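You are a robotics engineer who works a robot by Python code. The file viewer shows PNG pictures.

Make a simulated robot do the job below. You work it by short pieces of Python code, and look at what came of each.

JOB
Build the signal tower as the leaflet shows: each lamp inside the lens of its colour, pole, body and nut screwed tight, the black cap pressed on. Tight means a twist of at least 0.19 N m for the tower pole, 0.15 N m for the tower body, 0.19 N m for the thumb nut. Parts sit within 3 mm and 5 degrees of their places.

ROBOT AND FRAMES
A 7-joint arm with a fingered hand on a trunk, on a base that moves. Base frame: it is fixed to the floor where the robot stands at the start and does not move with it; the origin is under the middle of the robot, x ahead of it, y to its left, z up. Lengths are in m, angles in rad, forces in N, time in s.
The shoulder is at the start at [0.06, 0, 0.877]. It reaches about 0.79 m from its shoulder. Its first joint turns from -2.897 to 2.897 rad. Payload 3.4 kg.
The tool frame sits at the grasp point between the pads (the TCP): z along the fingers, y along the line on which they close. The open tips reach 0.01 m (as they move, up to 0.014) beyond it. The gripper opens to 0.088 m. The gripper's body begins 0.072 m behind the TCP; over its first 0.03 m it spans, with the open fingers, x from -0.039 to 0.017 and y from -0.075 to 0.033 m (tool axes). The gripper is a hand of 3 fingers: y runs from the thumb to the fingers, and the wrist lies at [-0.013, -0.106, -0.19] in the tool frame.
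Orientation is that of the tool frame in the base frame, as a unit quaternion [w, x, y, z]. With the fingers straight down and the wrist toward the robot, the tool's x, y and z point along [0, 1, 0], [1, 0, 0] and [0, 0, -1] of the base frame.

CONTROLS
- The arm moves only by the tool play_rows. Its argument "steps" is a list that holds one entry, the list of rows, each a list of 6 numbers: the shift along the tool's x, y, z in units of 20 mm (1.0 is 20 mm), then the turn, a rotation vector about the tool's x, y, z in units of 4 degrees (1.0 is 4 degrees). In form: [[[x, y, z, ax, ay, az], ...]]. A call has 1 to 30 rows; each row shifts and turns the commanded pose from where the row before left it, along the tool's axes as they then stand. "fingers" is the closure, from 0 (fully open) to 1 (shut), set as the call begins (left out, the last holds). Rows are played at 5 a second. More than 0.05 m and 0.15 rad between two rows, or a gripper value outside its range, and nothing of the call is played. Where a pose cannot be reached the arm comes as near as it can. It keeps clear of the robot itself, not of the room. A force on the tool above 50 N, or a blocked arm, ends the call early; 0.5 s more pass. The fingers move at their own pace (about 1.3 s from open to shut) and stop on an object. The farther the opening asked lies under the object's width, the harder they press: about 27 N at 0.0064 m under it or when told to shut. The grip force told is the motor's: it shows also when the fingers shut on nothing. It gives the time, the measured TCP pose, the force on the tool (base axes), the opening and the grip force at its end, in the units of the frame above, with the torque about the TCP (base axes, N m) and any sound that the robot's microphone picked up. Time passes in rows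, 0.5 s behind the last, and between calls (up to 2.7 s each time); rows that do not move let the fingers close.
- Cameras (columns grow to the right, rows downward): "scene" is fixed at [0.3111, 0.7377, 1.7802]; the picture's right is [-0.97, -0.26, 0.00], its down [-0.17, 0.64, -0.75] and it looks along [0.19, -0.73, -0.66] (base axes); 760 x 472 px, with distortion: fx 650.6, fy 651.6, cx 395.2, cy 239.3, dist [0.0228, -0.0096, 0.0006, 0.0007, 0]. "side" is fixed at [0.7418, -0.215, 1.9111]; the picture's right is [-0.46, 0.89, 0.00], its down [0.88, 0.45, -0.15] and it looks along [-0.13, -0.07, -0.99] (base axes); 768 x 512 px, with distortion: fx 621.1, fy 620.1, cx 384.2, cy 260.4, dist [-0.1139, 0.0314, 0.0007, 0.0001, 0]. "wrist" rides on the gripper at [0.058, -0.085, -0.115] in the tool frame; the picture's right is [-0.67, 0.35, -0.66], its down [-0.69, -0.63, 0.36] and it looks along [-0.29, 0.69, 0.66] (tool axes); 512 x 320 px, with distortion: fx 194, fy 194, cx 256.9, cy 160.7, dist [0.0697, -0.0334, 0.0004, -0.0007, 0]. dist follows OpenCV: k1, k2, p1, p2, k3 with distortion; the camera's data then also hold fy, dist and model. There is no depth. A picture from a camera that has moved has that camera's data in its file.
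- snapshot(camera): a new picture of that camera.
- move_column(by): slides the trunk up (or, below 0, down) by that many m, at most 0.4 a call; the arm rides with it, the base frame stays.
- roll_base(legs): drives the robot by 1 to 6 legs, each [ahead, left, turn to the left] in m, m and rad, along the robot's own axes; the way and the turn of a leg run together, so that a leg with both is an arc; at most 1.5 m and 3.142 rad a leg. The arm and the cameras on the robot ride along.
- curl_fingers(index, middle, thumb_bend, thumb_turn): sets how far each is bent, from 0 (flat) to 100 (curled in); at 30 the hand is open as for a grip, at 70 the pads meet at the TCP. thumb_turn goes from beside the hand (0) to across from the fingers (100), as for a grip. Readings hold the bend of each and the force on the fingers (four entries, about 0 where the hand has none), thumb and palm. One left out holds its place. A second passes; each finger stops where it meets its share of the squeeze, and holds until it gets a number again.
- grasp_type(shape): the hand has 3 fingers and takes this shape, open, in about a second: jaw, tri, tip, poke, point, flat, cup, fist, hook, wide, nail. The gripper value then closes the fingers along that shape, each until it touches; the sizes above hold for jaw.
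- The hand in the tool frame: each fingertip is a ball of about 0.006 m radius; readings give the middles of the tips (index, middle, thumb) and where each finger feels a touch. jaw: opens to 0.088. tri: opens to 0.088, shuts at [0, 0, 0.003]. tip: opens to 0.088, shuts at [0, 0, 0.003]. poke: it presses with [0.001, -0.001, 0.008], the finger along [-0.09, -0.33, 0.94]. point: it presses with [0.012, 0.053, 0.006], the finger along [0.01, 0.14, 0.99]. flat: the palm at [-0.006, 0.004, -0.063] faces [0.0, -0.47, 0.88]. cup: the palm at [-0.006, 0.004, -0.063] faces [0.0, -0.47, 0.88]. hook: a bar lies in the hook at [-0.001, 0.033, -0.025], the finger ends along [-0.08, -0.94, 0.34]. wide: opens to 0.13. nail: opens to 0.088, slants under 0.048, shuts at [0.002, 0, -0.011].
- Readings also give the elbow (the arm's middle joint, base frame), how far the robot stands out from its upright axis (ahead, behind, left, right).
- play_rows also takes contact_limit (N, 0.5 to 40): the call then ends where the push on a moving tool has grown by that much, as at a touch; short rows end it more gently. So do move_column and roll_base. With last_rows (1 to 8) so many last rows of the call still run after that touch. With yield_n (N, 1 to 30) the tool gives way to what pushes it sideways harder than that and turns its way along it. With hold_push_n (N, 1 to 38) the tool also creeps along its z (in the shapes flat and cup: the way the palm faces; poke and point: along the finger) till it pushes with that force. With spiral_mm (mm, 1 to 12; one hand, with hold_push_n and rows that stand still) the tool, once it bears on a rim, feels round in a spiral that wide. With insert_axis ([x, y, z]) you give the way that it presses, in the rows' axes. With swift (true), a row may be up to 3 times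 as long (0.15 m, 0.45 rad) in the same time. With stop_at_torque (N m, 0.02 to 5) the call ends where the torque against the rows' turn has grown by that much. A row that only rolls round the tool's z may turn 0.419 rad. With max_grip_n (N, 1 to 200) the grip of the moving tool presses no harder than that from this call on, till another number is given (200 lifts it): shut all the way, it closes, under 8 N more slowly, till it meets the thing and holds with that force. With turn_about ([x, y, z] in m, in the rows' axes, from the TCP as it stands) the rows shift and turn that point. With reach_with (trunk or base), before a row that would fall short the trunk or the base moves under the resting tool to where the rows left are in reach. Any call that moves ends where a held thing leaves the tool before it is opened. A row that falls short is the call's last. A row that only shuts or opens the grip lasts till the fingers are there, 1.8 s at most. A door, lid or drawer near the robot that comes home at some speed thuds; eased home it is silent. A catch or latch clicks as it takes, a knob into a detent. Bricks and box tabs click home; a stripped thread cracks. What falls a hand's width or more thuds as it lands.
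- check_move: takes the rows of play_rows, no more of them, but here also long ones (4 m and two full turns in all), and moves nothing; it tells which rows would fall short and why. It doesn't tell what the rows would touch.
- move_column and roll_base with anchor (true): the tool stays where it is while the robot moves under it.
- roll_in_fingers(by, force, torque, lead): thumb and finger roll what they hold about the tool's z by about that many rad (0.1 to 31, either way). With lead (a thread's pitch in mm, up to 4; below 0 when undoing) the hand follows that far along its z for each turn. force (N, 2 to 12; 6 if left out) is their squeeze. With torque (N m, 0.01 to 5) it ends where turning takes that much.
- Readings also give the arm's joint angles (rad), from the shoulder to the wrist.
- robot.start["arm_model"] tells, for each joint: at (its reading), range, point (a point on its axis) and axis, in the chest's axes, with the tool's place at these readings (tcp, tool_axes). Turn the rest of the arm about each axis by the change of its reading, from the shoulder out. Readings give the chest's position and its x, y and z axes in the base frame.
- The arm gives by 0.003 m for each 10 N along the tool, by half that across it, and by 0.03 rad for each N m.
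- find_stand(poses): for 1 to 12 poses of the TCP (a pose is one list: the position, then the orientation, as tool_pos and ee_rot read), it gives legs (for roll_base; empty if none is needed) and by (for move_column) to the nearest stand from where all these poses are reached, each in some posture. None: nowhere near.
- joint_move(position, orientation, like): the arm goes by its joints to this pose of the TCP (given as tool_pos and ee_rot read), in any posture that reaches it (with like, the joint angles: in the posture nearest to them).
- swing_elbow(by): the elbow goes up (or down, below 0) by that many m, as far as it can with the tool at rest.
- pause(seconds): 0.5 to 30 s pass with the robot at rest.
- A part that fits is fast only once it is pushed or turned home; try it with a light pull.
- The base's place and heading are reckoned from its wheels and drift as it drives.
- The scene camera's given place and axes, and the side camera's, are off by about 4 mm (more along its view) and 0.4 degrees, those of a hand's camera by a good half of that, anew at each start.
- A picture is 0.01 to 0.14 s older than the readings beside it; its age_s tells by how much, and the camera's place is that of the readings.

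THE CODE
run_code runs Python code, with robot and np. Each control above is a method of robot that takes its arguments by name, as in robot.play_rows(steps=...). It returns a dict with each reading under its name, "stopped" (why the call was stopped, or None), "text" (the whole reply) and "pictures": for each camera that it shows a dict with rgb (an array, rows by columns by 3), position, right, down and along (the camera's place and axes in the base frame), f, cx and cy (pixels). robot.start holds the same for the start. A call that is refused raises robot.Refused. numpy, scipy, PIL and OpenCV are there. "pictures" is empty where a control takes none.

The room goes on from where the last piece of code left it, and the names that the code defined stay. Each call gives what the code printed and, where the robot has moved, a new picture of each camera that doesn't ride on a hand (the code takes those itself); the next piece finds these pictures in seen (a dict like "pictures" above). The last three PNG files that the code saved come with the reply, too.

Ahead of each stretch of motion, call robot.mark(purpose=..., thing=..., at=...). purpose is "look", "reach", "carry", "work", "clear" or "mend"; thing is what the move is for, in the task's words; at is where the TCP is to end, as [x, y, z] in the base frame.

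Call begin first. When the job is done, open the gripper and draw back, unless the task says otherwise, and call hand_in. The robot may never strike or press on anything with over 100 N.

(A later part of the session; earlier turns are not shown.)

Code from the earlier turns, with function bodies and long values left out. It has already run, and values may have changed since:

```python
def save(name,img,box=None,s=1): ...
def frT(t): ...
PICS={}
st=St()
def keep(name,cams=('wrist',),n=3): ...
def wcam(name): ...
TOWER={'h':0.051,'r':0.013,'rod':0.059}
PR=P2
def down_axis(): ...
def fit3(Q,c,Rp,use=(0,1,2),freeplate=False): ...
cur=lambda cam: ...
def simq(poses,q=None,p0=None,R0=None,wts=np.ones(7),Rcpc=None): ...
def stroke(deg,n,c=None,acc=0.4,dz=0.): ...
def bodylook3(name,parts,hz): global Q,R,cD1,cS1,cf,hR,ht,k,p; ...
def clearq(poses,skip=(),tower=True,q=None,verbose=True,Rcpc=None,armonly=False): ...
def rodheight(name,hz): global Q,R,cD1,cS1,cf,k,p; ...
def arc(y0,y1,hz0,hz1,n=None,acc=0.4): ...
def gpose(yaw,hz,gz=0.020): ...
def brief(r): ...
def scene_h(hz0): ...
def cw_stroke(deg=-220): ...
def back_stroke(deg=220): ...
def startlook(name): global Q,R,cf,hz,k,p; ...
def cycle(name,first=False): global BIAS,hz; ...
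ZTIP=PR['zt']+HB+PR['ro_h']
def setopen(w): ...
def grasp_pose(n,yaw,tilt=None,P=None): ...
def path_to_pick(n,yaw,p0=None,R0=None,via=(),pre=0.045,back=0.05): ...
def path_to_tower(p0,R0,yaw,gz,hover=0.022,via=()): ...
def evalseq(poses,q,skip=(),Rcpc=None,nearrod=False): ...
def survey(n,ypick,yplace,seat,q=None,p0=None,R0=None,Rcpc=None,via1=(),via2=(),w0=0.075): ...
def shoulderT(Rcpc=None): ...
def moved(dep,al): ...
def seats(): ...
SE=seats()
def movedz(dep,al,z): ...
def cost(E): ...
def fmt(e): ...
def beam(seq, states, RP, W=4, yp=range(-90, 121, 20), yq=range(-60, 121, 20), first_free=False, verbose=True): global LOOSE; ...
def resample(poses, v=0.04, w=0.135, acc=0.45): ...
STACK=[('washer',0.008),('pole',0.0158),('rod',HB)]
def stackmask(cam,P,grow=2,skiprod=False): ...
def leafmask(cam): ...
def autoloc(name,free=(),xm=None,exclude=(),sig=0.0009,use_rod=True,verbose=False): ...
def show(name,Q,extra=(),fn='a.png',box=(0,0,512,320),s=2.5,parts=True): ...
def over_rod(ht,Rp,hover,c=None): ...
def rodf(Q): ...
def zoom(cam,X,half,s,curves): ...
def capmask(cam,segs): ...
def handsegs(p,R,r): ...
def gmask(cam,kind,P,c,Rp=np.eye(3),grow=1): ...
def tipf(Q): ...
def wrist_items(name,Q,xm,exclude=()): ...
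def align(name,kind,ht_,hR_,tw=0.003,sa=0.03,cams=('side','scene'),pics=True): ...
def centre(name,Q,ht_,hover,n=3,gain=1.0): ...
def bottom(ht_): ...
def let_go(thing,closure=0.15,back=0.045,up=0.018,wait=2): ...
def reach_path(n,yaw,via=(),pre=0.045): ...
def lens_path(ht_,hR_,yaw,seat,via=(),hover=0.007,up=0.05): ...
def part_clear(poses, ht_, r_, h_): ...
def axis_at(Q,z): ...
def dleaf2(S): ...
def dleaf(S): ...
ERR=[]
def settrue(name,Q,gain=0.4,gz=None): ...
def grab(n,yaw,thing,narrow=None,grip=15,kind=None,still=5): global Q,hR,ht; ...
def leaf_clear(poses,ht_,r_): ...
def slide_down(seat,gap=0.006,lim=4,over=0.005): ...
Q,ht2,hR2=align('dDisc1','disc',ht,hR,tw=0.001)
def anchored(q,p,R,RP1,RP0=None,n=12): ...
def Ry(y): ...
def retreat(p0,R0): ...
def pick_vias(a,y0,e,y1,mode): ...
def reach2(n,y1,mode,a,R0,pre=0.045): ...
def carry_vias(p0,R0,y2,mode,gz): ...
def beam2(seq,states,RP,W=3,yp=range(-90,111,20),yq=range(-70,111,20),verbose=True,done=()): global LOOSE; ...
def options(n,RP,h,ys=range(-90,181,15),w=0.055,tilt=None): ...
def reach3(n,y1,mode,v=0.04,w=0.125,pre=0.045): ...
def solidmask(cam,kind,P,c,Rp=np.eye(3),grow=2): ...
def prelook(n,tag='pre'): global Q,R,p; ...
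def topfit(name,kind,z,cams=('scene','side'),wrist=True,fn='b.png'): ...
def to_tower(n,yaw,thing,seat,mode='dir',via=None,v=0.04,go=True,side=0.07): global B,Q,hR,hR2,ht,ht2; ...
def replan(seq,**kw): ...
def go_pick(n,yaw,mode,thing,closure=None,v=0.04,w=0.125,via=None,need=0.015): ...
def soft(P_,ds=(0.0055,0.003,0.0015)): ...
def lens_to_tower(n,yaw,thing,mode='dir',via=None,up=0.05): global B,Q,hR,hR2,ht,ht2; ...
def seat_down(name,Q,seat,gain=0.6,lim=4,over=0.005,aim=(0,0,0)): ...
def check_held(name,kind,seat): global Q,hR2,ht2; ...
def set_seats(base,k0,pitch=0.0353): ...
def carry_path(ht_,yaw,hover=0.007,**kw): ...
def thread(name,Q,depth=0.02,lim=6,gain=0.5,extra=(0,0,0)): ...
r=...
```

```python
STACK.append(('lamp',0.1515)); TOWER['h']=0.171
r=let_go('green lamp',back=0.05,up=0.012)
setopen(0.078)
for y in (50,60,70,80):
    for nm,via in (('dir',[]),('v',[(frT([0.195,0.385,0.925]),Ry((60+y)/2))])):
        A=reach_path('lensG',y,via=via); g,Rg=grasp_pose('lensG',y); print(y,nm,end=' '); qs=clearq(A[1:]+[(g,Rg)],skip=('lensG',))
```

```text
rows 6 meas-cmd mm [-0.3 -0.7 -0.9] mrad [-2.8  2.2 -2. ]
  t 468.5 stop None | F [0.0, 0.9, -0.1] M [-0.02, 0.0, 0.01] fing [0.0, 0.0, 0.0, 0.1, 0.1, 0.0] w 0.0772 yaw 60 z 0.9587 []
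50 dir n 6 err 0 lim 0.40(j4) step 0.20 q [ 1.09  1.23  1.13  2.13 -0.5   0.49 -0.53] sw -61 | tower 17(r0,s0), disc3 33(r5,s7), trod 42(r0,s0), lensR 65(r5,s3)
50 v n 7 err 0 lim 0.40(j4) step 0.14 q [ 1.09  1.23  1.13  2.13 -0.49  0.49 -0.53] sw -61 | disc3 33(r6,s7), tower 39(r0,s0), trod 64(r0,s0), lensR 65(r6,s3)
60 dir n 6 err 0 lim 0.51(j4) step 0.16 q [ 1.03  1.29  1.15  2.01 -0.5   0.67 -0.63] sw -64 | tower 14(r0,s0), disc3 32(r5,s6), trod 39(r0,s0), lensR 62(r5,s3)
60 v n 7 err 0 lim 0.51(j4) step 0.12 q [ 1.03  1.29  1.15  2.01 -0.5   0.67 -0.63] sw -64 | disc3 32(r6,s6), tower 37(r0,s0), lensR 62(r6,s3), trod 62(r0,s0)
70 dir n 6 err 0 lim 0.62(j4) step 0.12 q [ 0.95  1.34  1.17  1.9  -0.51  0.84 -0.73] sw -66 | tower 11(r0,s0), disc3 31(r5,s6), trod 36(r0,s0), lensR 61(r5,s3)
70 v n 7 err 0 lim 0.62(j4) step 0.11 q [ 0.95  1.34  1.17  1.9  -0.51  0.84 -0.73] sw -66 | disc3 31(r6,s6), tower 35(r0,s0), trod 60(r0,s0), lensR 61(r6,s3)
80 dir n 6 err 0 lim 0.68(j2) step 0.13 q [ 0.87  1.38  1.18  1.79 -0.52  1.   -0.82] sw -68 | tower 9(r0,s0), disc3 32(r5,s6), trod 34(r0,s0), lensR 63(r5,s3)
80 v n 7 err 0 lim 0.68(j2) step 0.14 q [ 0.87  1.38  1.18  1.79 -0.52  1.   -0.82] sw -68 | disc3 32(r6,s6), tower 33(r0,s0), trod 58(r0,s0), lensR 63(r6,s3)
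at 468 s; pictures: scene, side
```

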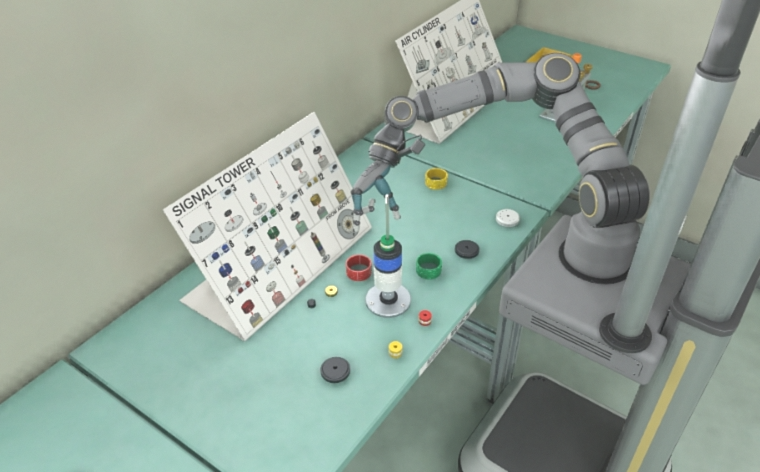

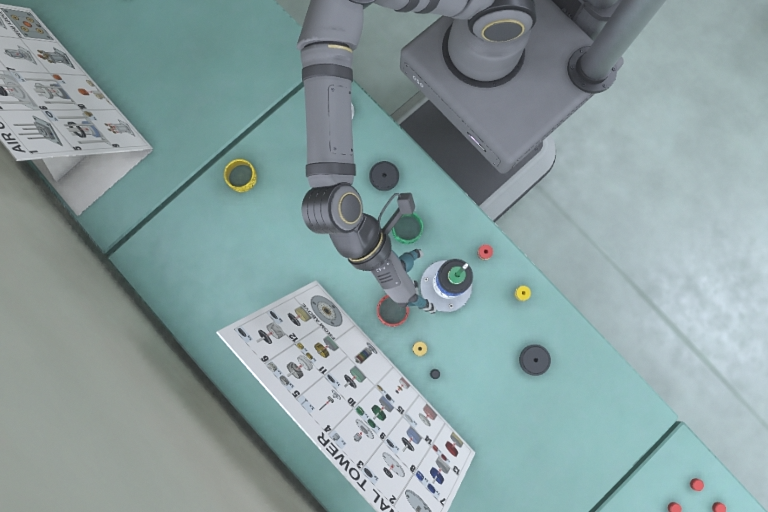

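```python
ok=go_pick('lensG',60,'dir','green lens',via=[(frT([0.195,0.385,0.925]),Ry(60))]); print(ok)
if ok:
    cam=wcam('prelensG')(Q); save('b.png',cam['rgb'],s=2.5)
    print(grab('lensG',60,'green lens',still=4))
```

```text
n7 lim 0.51 st 0.12 31:disc3 q pre [ 1.08  1.21  1.26  2.05 -0.45  0.73 -0.58]
every row is in reach
rows 7 meas-cmd mm [-0.8 -0.7 -1. ] mrad [-1.5  3.3  0.2]
  t 470.4 stop None | F [-0.1, 0.0, -0.3] M [-0.04, 0.02, 0.02] fing [0.0, 0.0, 0.0, 0.0, 0.0, 0.0] w 0.0772 yaw 60 z 0.846 []
[1.079, 1.206, 1.269, 2.044, -0.447, 0.738, -0.576]
  fit {'lampR': (73, 0.14), 'nut': (19, 0.18), 'lampY': (59, 0.11), 'disc4': (34, 0.1), 'cap': (26, 0.09), 'lensR': (13, 0.47), 'lensG': (129, 0.18), 'stud': (52, 0.42)}
  lensG shift mm [0.  0.5 0. ]
true-cmd [-1.3  0.6  0.3] [0.2 4.2 0.4]
True
rows 6 meas-cmd mm [ 2.   1.2 -2.1] mrad [-0.2  4.8  2.2]
  t 472.0 stop None | F [0.4, 0.0, -0.9] M [0.01, -0.02, 0.0] fing [0.0, 0.0, 0.1, 0.0, 0.1, 0.0] w 0.0772 yaw 60 z 0.7999 []
  grasp err mm [ 0.1 -0.6  1.1] part moved [0.1 0.1 0. ] (165, 0.23)
true-cmd [-0.   0.7 -1.1] [-0.5  4.9  2.5]
rows 5 meas-cmd mm [-0.  -0.  -1.3] mrad [-1.3  1.6 -0.6]
  t 474.1 stop None | F [-0.1, 0.6, -0.5] M [0.01, 0.02, 0.0] fing [14.2, 0.0, 0.1, 0.0, 14.1, 0.0] w 0.0496 yaw 60 z 0.8009 []
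  touch [[0.0001, 0.0287, 0.0033], None, [0.0, -0.0259, 0.0037]]
n [129] med px [0.21]
held in tool mm [-9.   2.  18.3] tilt mrad 6 -19 {'h_x': 0.19, 'h_y': 0.31, 'h_z': 0.36, 'h_a': 12.15, 'h_b': 8.44}
true-cmd [-0.2 -0.4 -0.2] [-0.9  2.3  0.2]
True
at 474 s; pictures: scene, side, b.png, a.png
```

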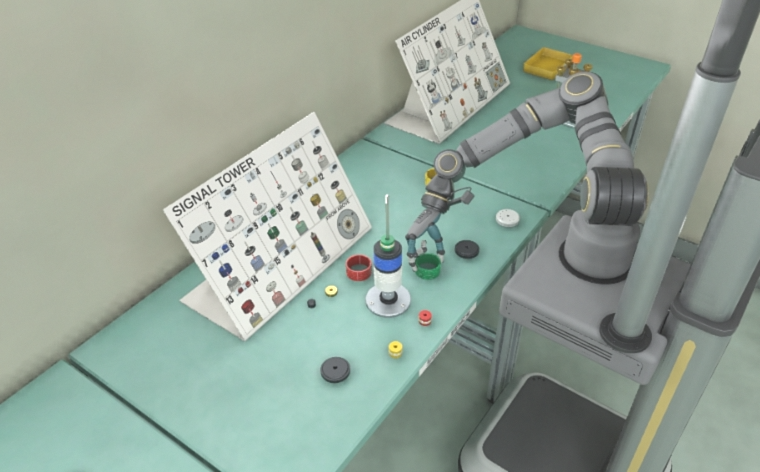

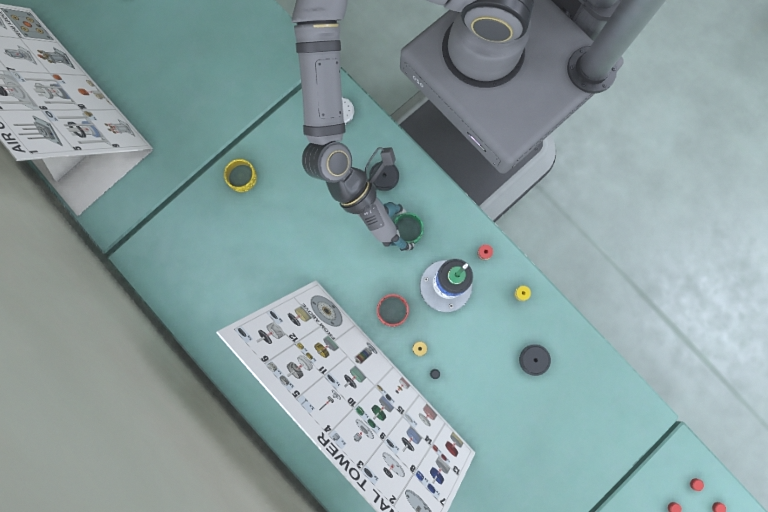

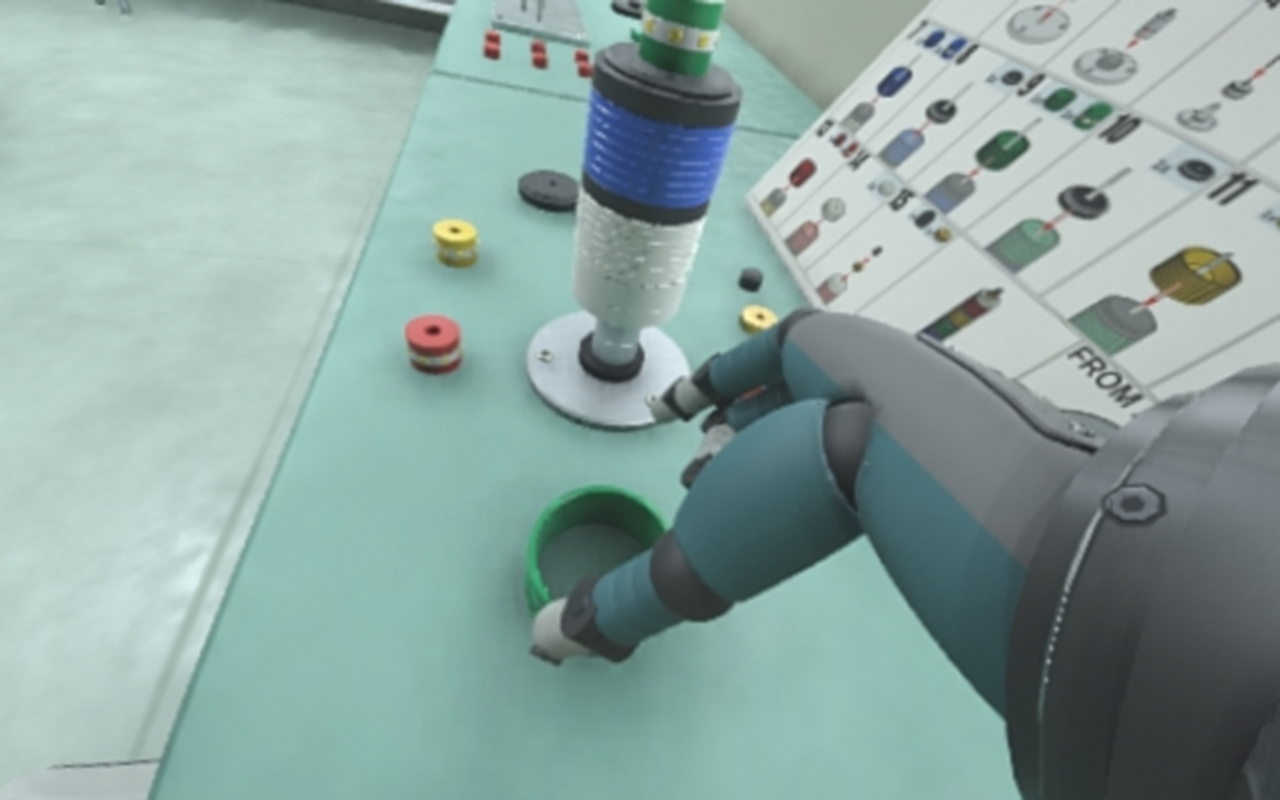

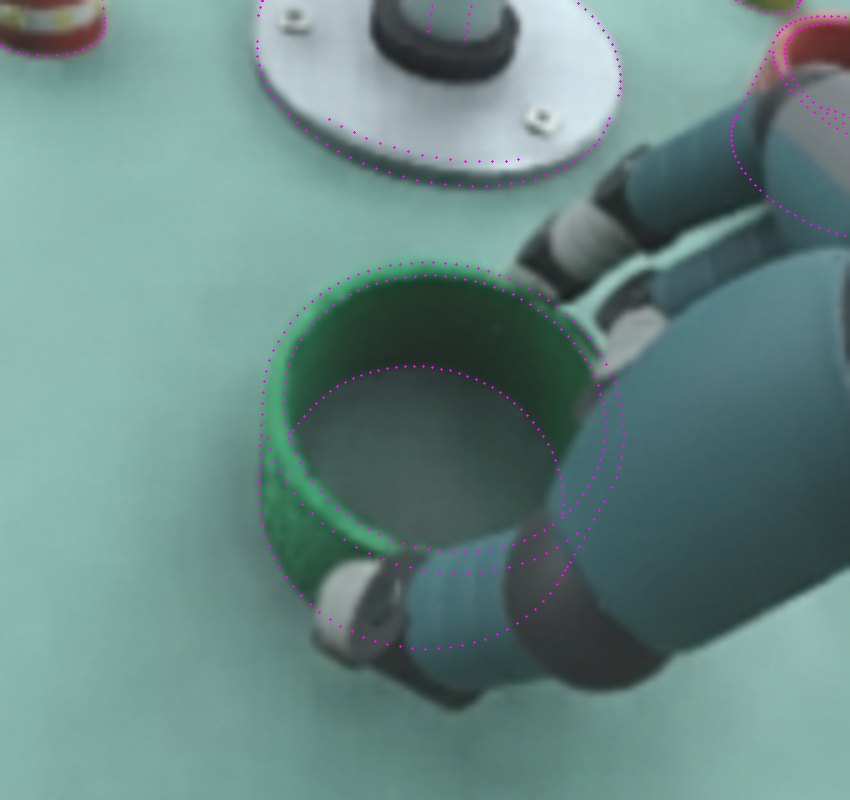

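```python
print(lens_to_tower('lensG',60,'green lens','dir',up=0.16))
```

```text
20 part-rod 25.4 part-leaf 153.4
n 12 err 0 lim 0.51(j4) step 0.13 q [ 0.8   0.79  1.66  1.6  -0.13  1.08 -0.16] sw -54 | trod 46(r11,s0), disc3 46(r0,s6), tower 57(r4,s1), lensR 68(r0,s3)
n 8 err 0 lim 0.70(j4) step 0.08 q [ 0.73  0.97  1.41  1.86 -0.26  0.74 -0.3 ] sw -56 | trod 24(r5,s14), tower 48(r7,s14), lensR 158(r7,s0), lampR 163(r7,s6)
every row is in reach
rows 20 meas-cmd mm [ 0.6 -1.7 -0.8] mrad [-0.4 -0.7  0.2]
  t 478.5 stop None | F [0.1, 0.0, 0.5] M [0.0, 0.01, 0.0] fing [13.7, 0.1, 0.1, 0.0, 13.8, 0.0] w 0.0487 yaw 60 z 0.9561 []
[[0.0005, 0.0295, 0.0033], None, [0.0001, -0.025, 0.0019]] [0.737, 0.974, 1.412, 1.854, -0.257, 0.744, -0.312]
n [132] med px [0.25]
held in tool mm [-9.4  2.6 17.7] tilt mrad 5 -6 {'h_x': 0.23, 'h_y': 0.37, 'h_z': 0.5, 'h_a': 7.02, 'h_b': 5.71}
n [51, 0, 49, 64, 0, 166, 58, 44, 133, 91, 118, 9] med px [0.33, None, 0.14, 0.1, None, 0.16, 0.3, 0.11, 0.26, 0.28, 0.37, 0.04]
held-tip mm [   0.7   -1.6 -122. ] tilt 0 -6 tower -1.8 0.2 in tool [-9.4  2.5 17.4] sd {'h_x': 0.2, 'h_y': 0.24, 'h_a': 5.97, 'h_b': 5.05, 'tw_a': 0.93, 'tw_b': 0.91}
true-cmd [-0.1 -1.  -0.8] off seat [ 0.8 -1.4  5.8]
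True
at 478 s; pictures: scene, side, a.png
```

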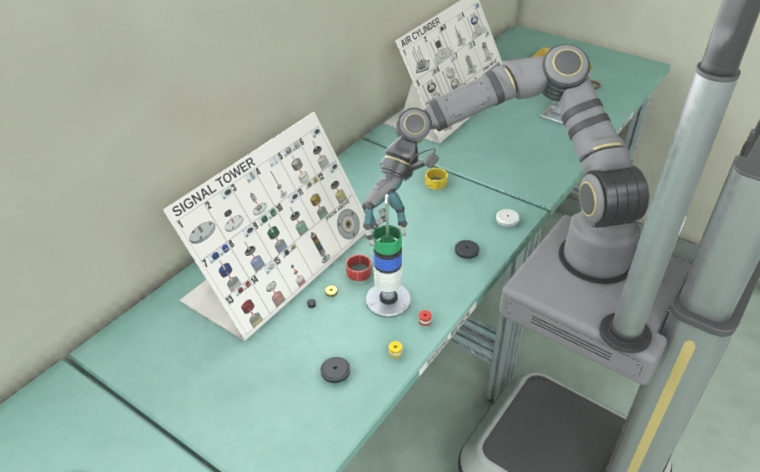

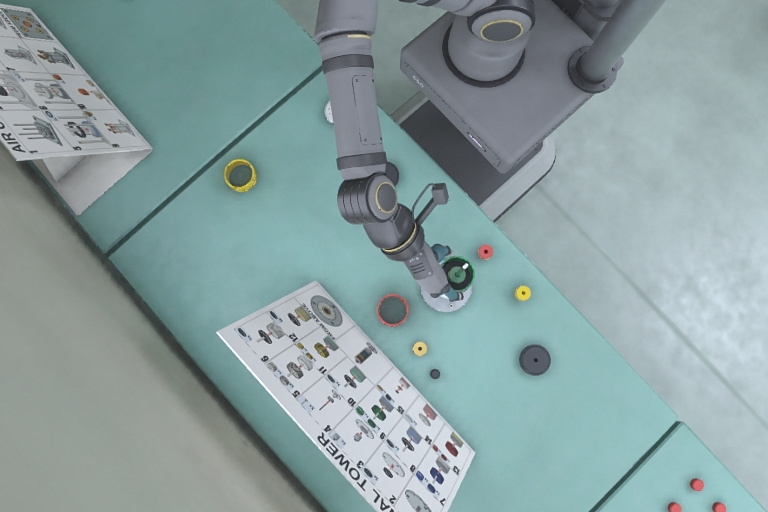

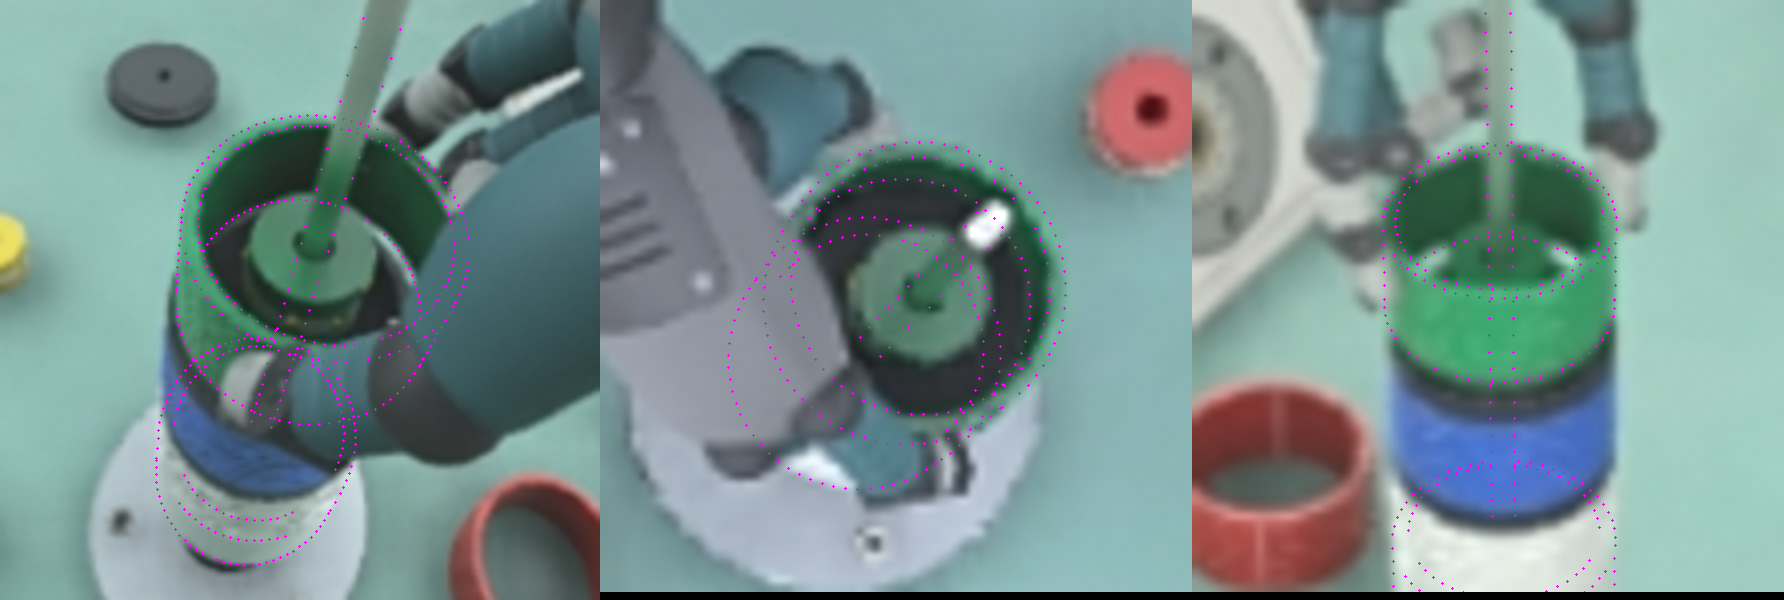

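```python
ht,hR=ht2,hR2
r=seat_down('olensG',Q,SE['lensG'],gain=0.5,aim=(-0.0003,-0.0002,0))
off=check_held('dlensG','lens',SE['lensG'])
```

```text
true-cmd [-0.1 -1.  -0.8] [-0.7 -0.9  0. ]
  shift [-1.1  0.7  0. ]
rows 10 meas-cmd mm [-0.2  0.5  6.1] mrad [ 1.6 -8.1  2. ]
  t 481.0 stop stopped in row 10: the force on the tool changed by as much as was asked; the commanded pose now lies on the row's line, as far along as the tool got | F [0.1, 0.7, 2.3] M [-0.02, 0.01, -0.01] fing [14.2, 0.0, 0.0, 0.0, 14.2, 0.1] w 0.0487 yaw 60 z 0.9514 []
  bottom 150.2 seat 149.1 [[-0.0007, 0.0297, 0.0031], None, [-0.0003, -0.0255, 0.0016]]
n [125] med px [0.2]
held in tool mm [-9.2  2.4 17.4] tilt mrad -6 4 {'h_x': 0.24, 'h_y': 0.42, 'h_z': 0.5, 'h_a': 9.44, 'h_b': 6.54}
n [51, 0, 52, 66, 0, 161, 58, 39, 128, 89, 122, 10] med px [0.28, None, 0.22, 0.09, None, 0.15, 0.34, 0.11, 0.22, 0.19, 0.35, 0.11]
held-tip mm [  -0.7    0.1 -127.4] tilt -1 6 tower -1.8 -0.0 in tool [-9.1  2.4 17.4] sd {'h_x': 0.21, 'h_y': 0.27, 'h_a': 7.44, 'h_b': 5.91, 'tw_a': 0.93, 'tw_b': 0.91}
off seat [-0.7  0.3  0.4]
at 481 s; pictures: scene, side, a.png
```

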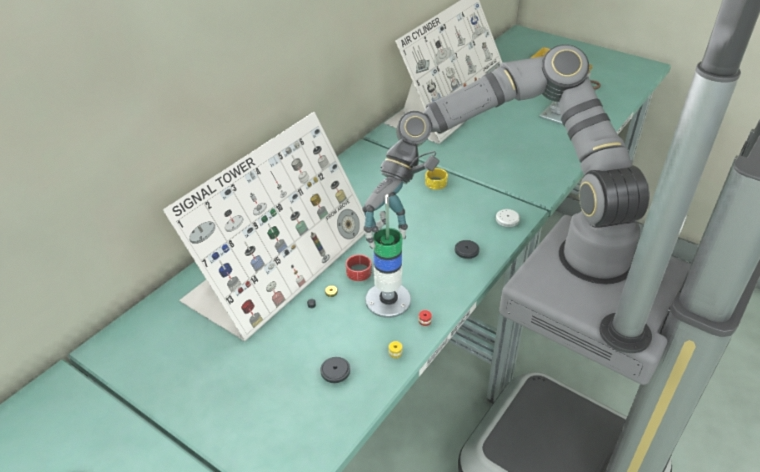

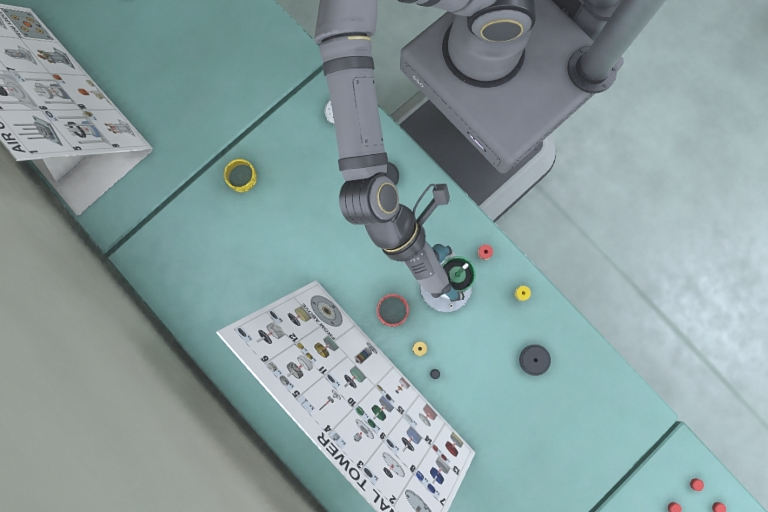

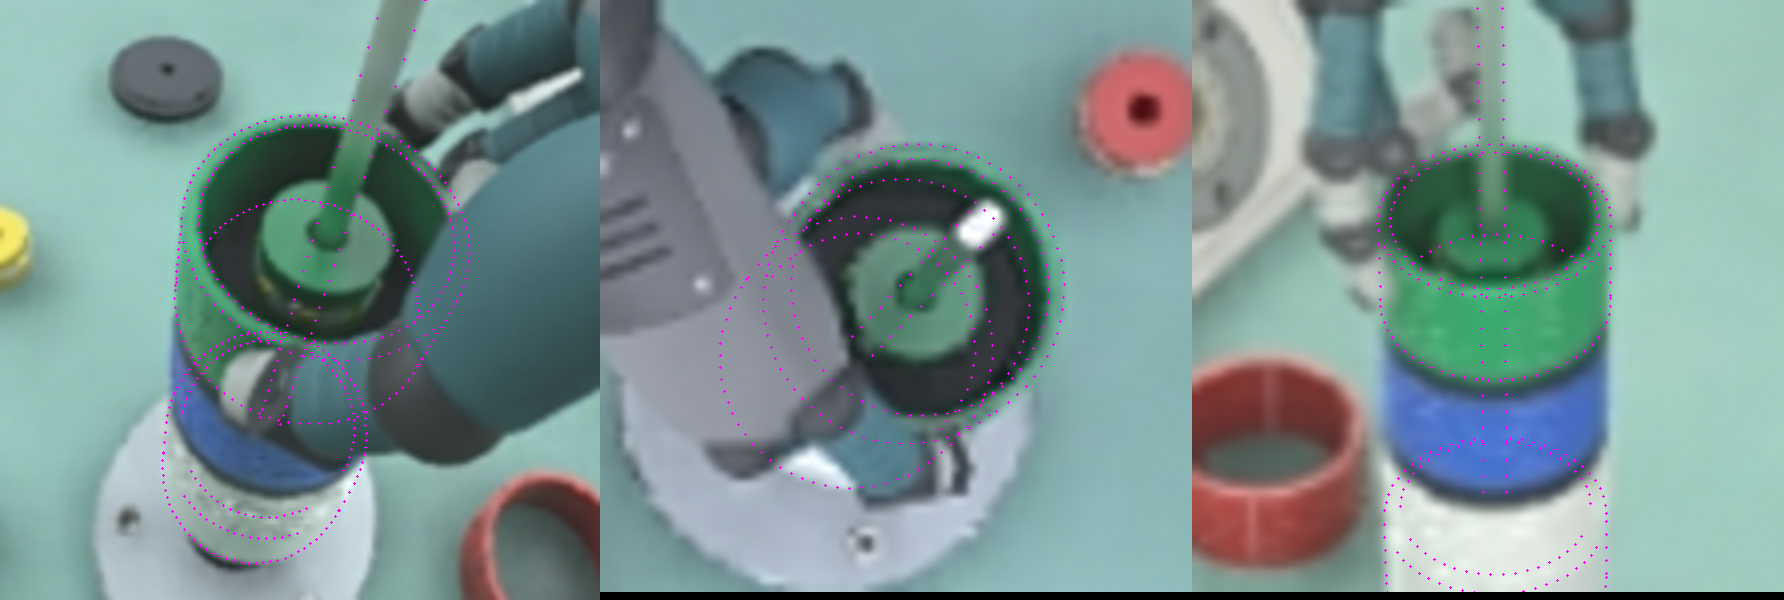

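```python
settrue('dlensG',Q,gz=0.7); STACK.append(('lens',0.1494)); TOWER['h']=0.177
r=let_go('green lens',back=0.047,up=0.018)
ok=r['stopped'] is None and go_pick('disc3',60,'dir','black disc',via=[(frT([0.19,0.38,0.95]),Ry(60))]); print(ok)
if ok:
    cam=wcam('predisc3')(Q); save('b.png',cam['rgb'],s=2.5)
    print(grab('disc3',60,'black disc',still=4))
```

```text
true-cmd [-0.3  0.3 -0.8] [ 0.6 -5.1 -0.1]
rows 6 meas-cmd mm [-1.2 -0.4 -1.3] mrad [ 0.2 -3.   0.3]
  t 483.6 stop None | F [-0.5, -0.2, 0.1] M [0.02, 0.02, 0.03] fing [0.0, 0.1, 0.1, 0.1, 0.0, 0.0] w 0.077 yaw 60 z 0.9676 []
n9 lim 0.44 st 0.12 36:tower q pre [ 1.42  1.19  1.23  2.12 -0.43  0.9  -0.83]
every row is in reach
rows 9 meas-cmd mm [ 0.6  2.1 -0.9] mrad [-0.3  0.   2. ]
  t 486.1 stop None | F [-0.3, -0.8, -1.0] M [-0.01, 0.01, 0.0] fing [0.0, 0.1, 0.0, 0.0, 0.1, 0.0] w 0.077 yaw 60 z 0.8351 []
[1.407, 1.183, 1.232, 2.119, -0.415, 0.901, -0.827]
  fit {'lampR': (56, 0.22), 'nut': (31, 0.2), 'lampY': (54, 0.2), 'disc4': (40, 0.32), 'cap': (20, 0.26), 'disc3': (61, 0.08), 'lensR': (107, 0.33), 'stud': (80, 0.26)}
  disc3 shift mm [0.1 0.6 0. ]
true-cmd [-0.5  2.2 -0.3] [-0.5  3.6  1.2]
True
rows 6 meas-cmd mm [ 2.1 -0.7 -1.8] mrad [-2.1  5.1  3.5]
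  t 487.9 stop None | F [0.2, -0.6, 2.6] M [-0.06, 0.05, 0.05] fing [0.6, 0.0, 0.0, 0.1, 2.0, 0.1] w 0.0782 yaw 60 z 0.7892 []
  grasp err mm [-0.1  0.8  1.3] part moved [ 0.3 -0.1  0. ] (71, 0.14)
true-cmd [ 0.4 -0.9 -1.3] [0.3 5.4 2.3]
rows 5 meas-cmd mm [ 1.8 -0.5 -1.4] mrad [ 2.4 -0.4  0.1]
  t 489.2 stop None | F [0.4, -0.2, 2.1] M [0.01, -0.01, -0.02] fing [13.4, 0.0, 0.0, 0.0, 12.3, 0.0] w 0.0525 yaw 60 z 0.7898 []
  touch [[0.0005, 0.0298, 0.0046], None, [0.0011, -0.0259, 0.003]]
n [55] med px [0.1]
held in tool mm [-3.7  2.5  8. ] tilt mrad 11 -22 {'h_x': 0.21, 'h_y': 0.31, 'h_z': 0.41, 'h_a': 14.68, 'h_b': 14.33}
true-cmd [ 0.8 -0.1 -0.8] [2.4 0.7 1.6]
True
at 489 s; pictures: scene, side, b.png, a.png
```

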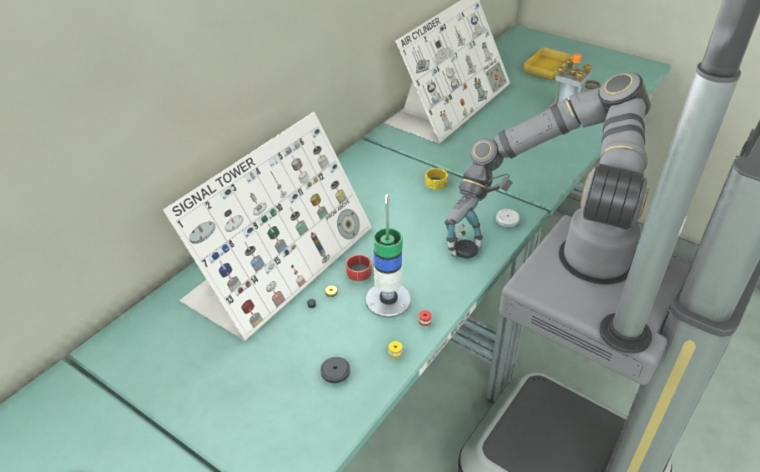

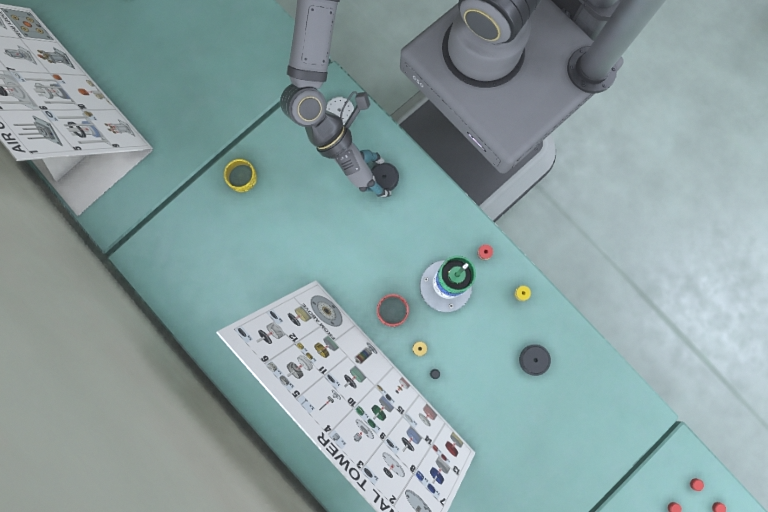

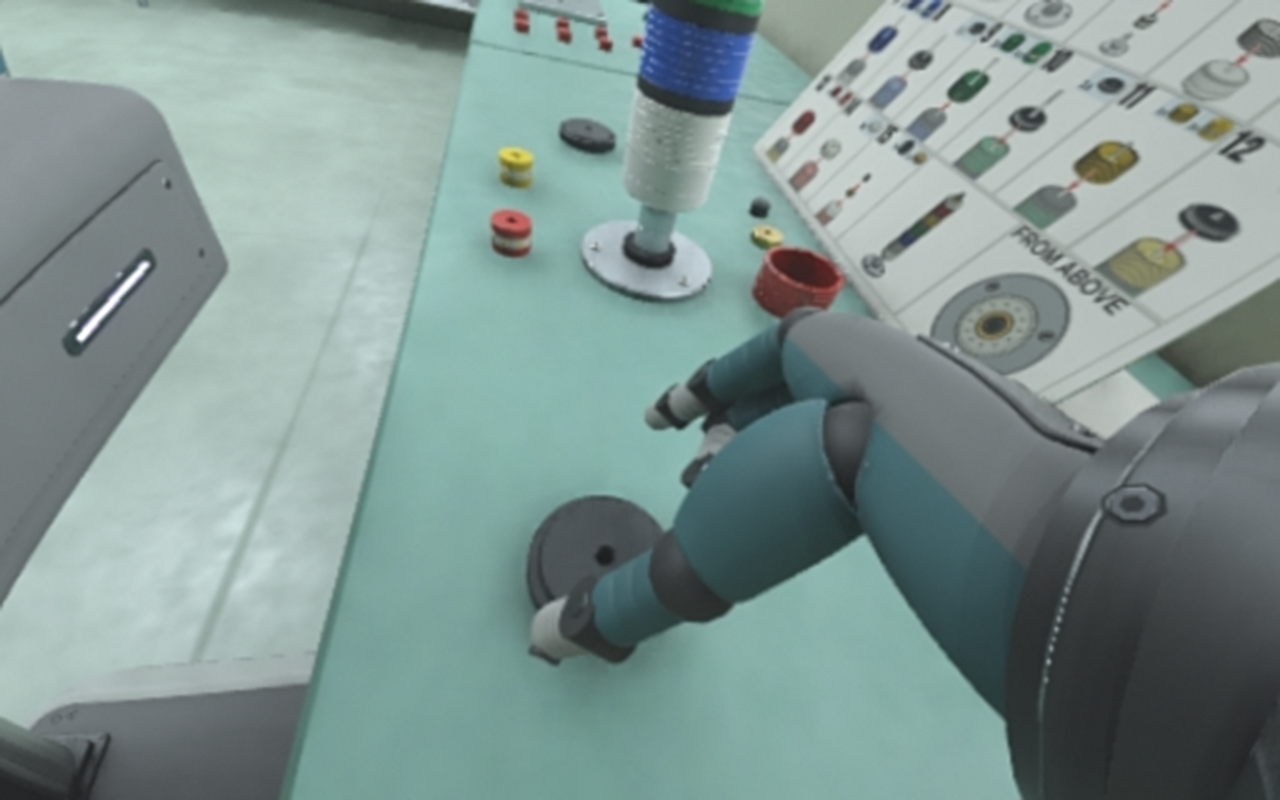

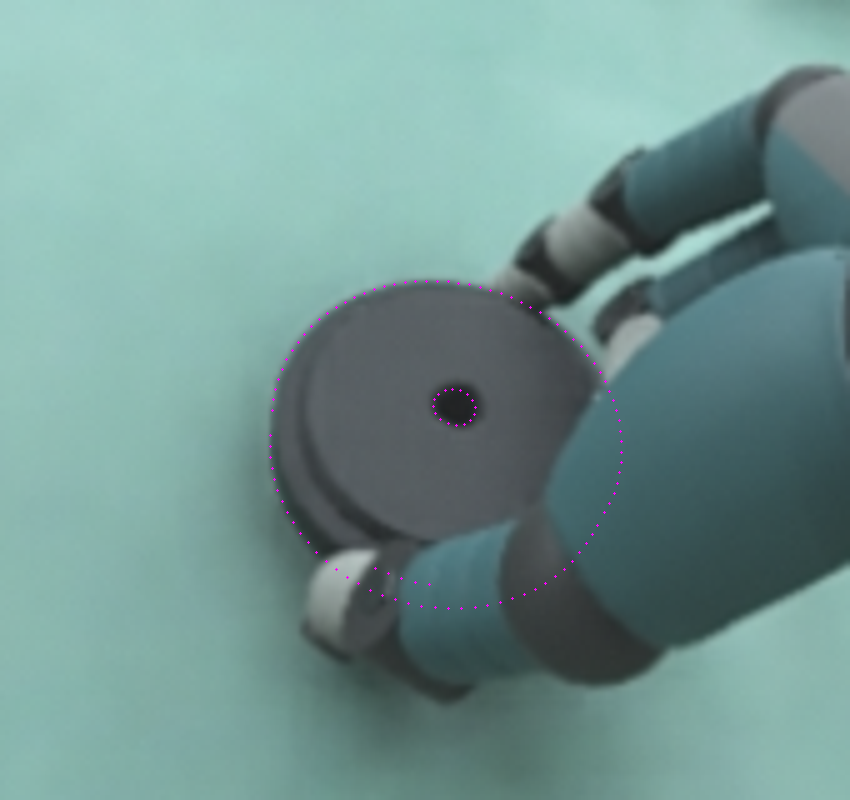

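```python
print(to_tower('disc3',55,'black disc',SE['top2'],side=0.085))
```

```text
15 part-rod 33.3 part-leaf 198.6
n 15 err 0 lim 0.42(j4) step 0.17 q [ 0.85  0.7   1.59  1.74 -0.03  0.91 -0.21] sw -46 | trod 24(r14,s0), cover 80(r0,s9), tower 88(r6,s0), lensY 141(r0,s18)
every row is in reach
rows 15 meas-cmd mm [ 0.1 -1.2  1.1] mrad [-3.1 -0.6 -3.3]
  t 492.6 stop None | F [0.4, -0.4, -0.4] M [-0.01, 0.0, -0.02] fing [12.2, 0.0, 0.1, 0.0, 12.2, 0.0] w 0.0519 yaw 55 z 1.0752 []
[[-0.0002, 0.0291, 0.004], None, [0.0025, -0.0261, 0.0031]] [0.855, 0.705, 1.595, 1.735, -0.031, 0.911, -0.208]
n [55] med px [0.12]
held in tool mm [-3.9  2.1  7.1] tilt mrad 8 -11 {'h_x': 0.28, 'h_y': 0.38, 'h_z': 0.55, 'h_a': 13.1, 'h_b': 12.62}
n [32, 0, 34, 53, 0, 108, 53, 8, 55, 51, 63, 14] med px [0.26, None, 0.19, 0.08, None, 0.18, 0.27, 0.25, 0.11, 0.11, 0.15, 0.12]
held-tip mm [ 0.2 -0.8  9.2] tilt 13 -1 tower -2.0 -0.2 in tool [-3.8  1.7  6.7] sd {'h_x': 0.3, 'h_y': 0.32, 'h_a': 8.87, 'h_b': 10.56, 'tw_a': 1.0, 'tw_b': 0.95}
true-cmd [0.4 0.2 1.2]
True
at 493 s; pictures: scene, side, a.png
```

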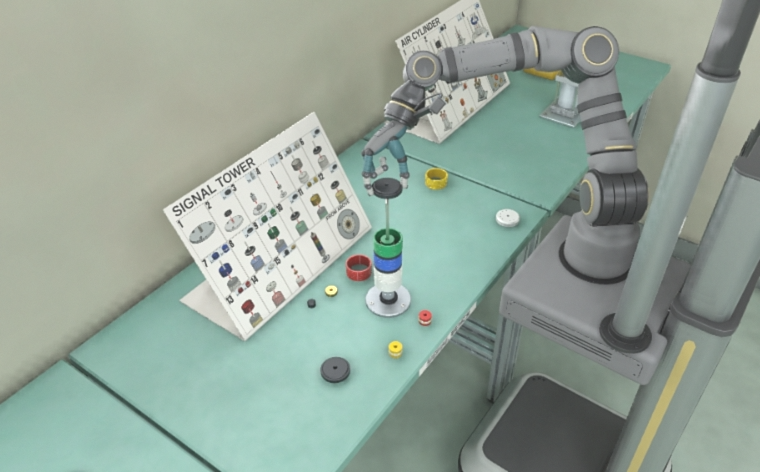

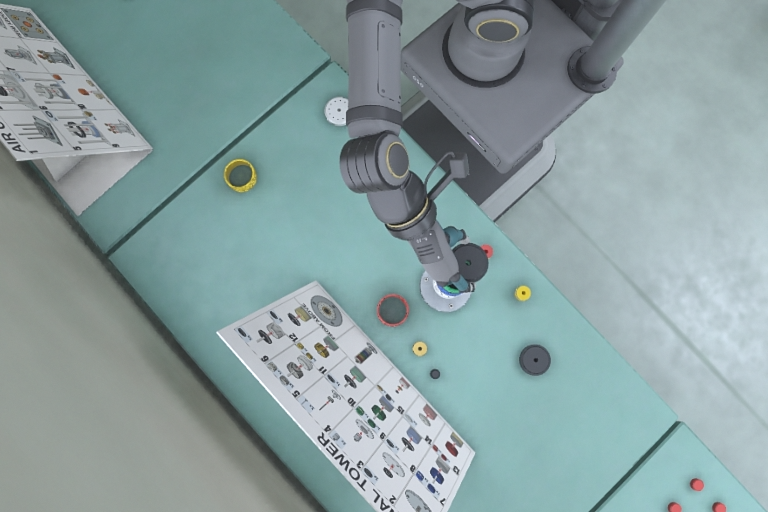

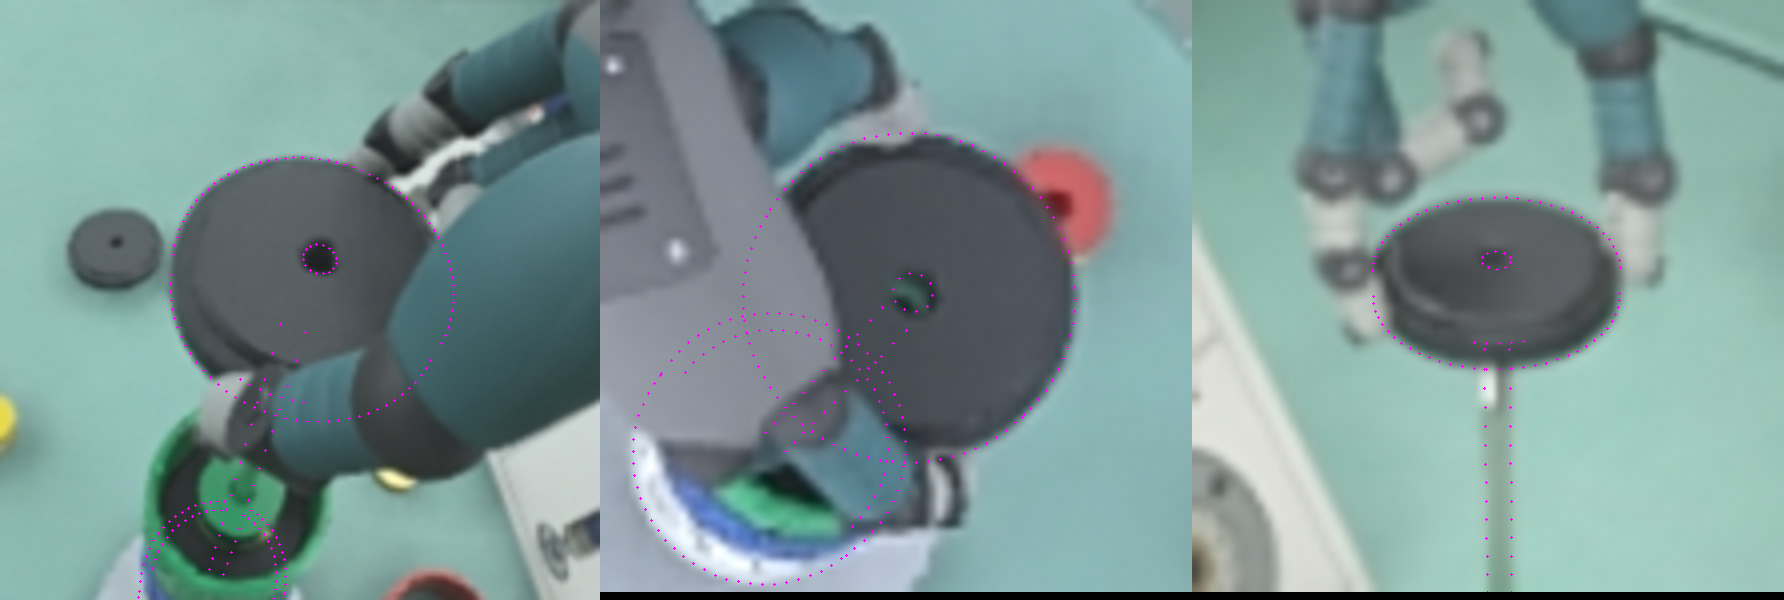

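```python
ht,hR=ht2,hR2
r=thread('odisc3',Q,depth=0.014,gain=0.55)
if r['stopped'] is None:
    r=slide_down(SE['top2']); off=check_held('ddisc3','disc',SE['top2'])
else: off=check_held('tdisc3','disc',ZTIP-PR['zt'])
```

```text
true-cmd [0.4 0.2 1.2] [-3.7 -0.3 -2.9]
  shift [-0.1  0.9  0. ]
rows 9 meas-cmd mm [ 0.8 -0.3 -1.3] mrad [-1.8 -0.5 -2.3]
  t 494.8 stop None | F [0.7, 0.3, -0.8] M [-0.02, 0.0, 0.02] fing [12.2, 0.0, 0.0, 0.0, 12.1, 0.0] w 0.0515 yaw 55 z 1.0497 []
  bottom-tip -15.1 [[0.0003, 0.0282, 0.0039], None, [0.0033, -0.0257, 0.0029]]
rows 6 meas-cmd mm [ 0.3  0.8 -0.7] mrad [-3.2 -0.4  0.8]
  t 496.6 stop None | F [0.0, -2.1, 1.3] M [0.0, 0.0, -0.02] fing [11.7, 0.0, 0.1, 0.0, 12.5, 0.0] w 0.0511 yaw 55 z 0.9684 []
rows 8 meas-cmd mm [ 1.3 -1.1  5.3] mrad [-2.4 -3.   0. ]
  t 498.4 stop stopped in row 7: the force on the tool changed by as much as was asked; the commanded pose now lies on the row's line, as far along as the tool got | F [0.5, -0.1, 0.4] M [0.02, 0.01, 0.03] fing [11.9, 0.1, 0.0, 0.1, 12.4, 0.1] w 0.0506 yaw 55 z 0.9634 []
  bottom 174.2 seat 173.9 [[0.0008, 0.0283, 0.004], None, [0.0017, -0.0264, 0.0026]]
n [50] med px [0.1]
held in tool mm [-3.5  1.6  6.2] tilt mrad 6 -9 {'h_x': 0.32, 'h_y': 0.42, 'h_z': 0.61, 'h_a': 16.25, 'h_b': 16.07}
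n [47, 0, 50, 64, 0, 160, 59, 39, 49, 45, 51, 9] med px [0.32, None, 0.14, 0.14, None, 0.19, 0.37, 0.19, 0.1, 0.15, 0.15, 0.04]
held-tip mm [   0.    -0.1 -102.3] tilt 12 1 tower -1.7 0.3 in tool [-3.4  1.4  5.8] sd {'h_x': 0.24, 'h_y': 0.25, 'h_a': 11.5, 'h_b': 13.09, 'tw_a': 0.93, 'tw_b': 0.92}
off seat [0.  0.1 0.7]
at 498 s; pictures: scene, side, a.png
```

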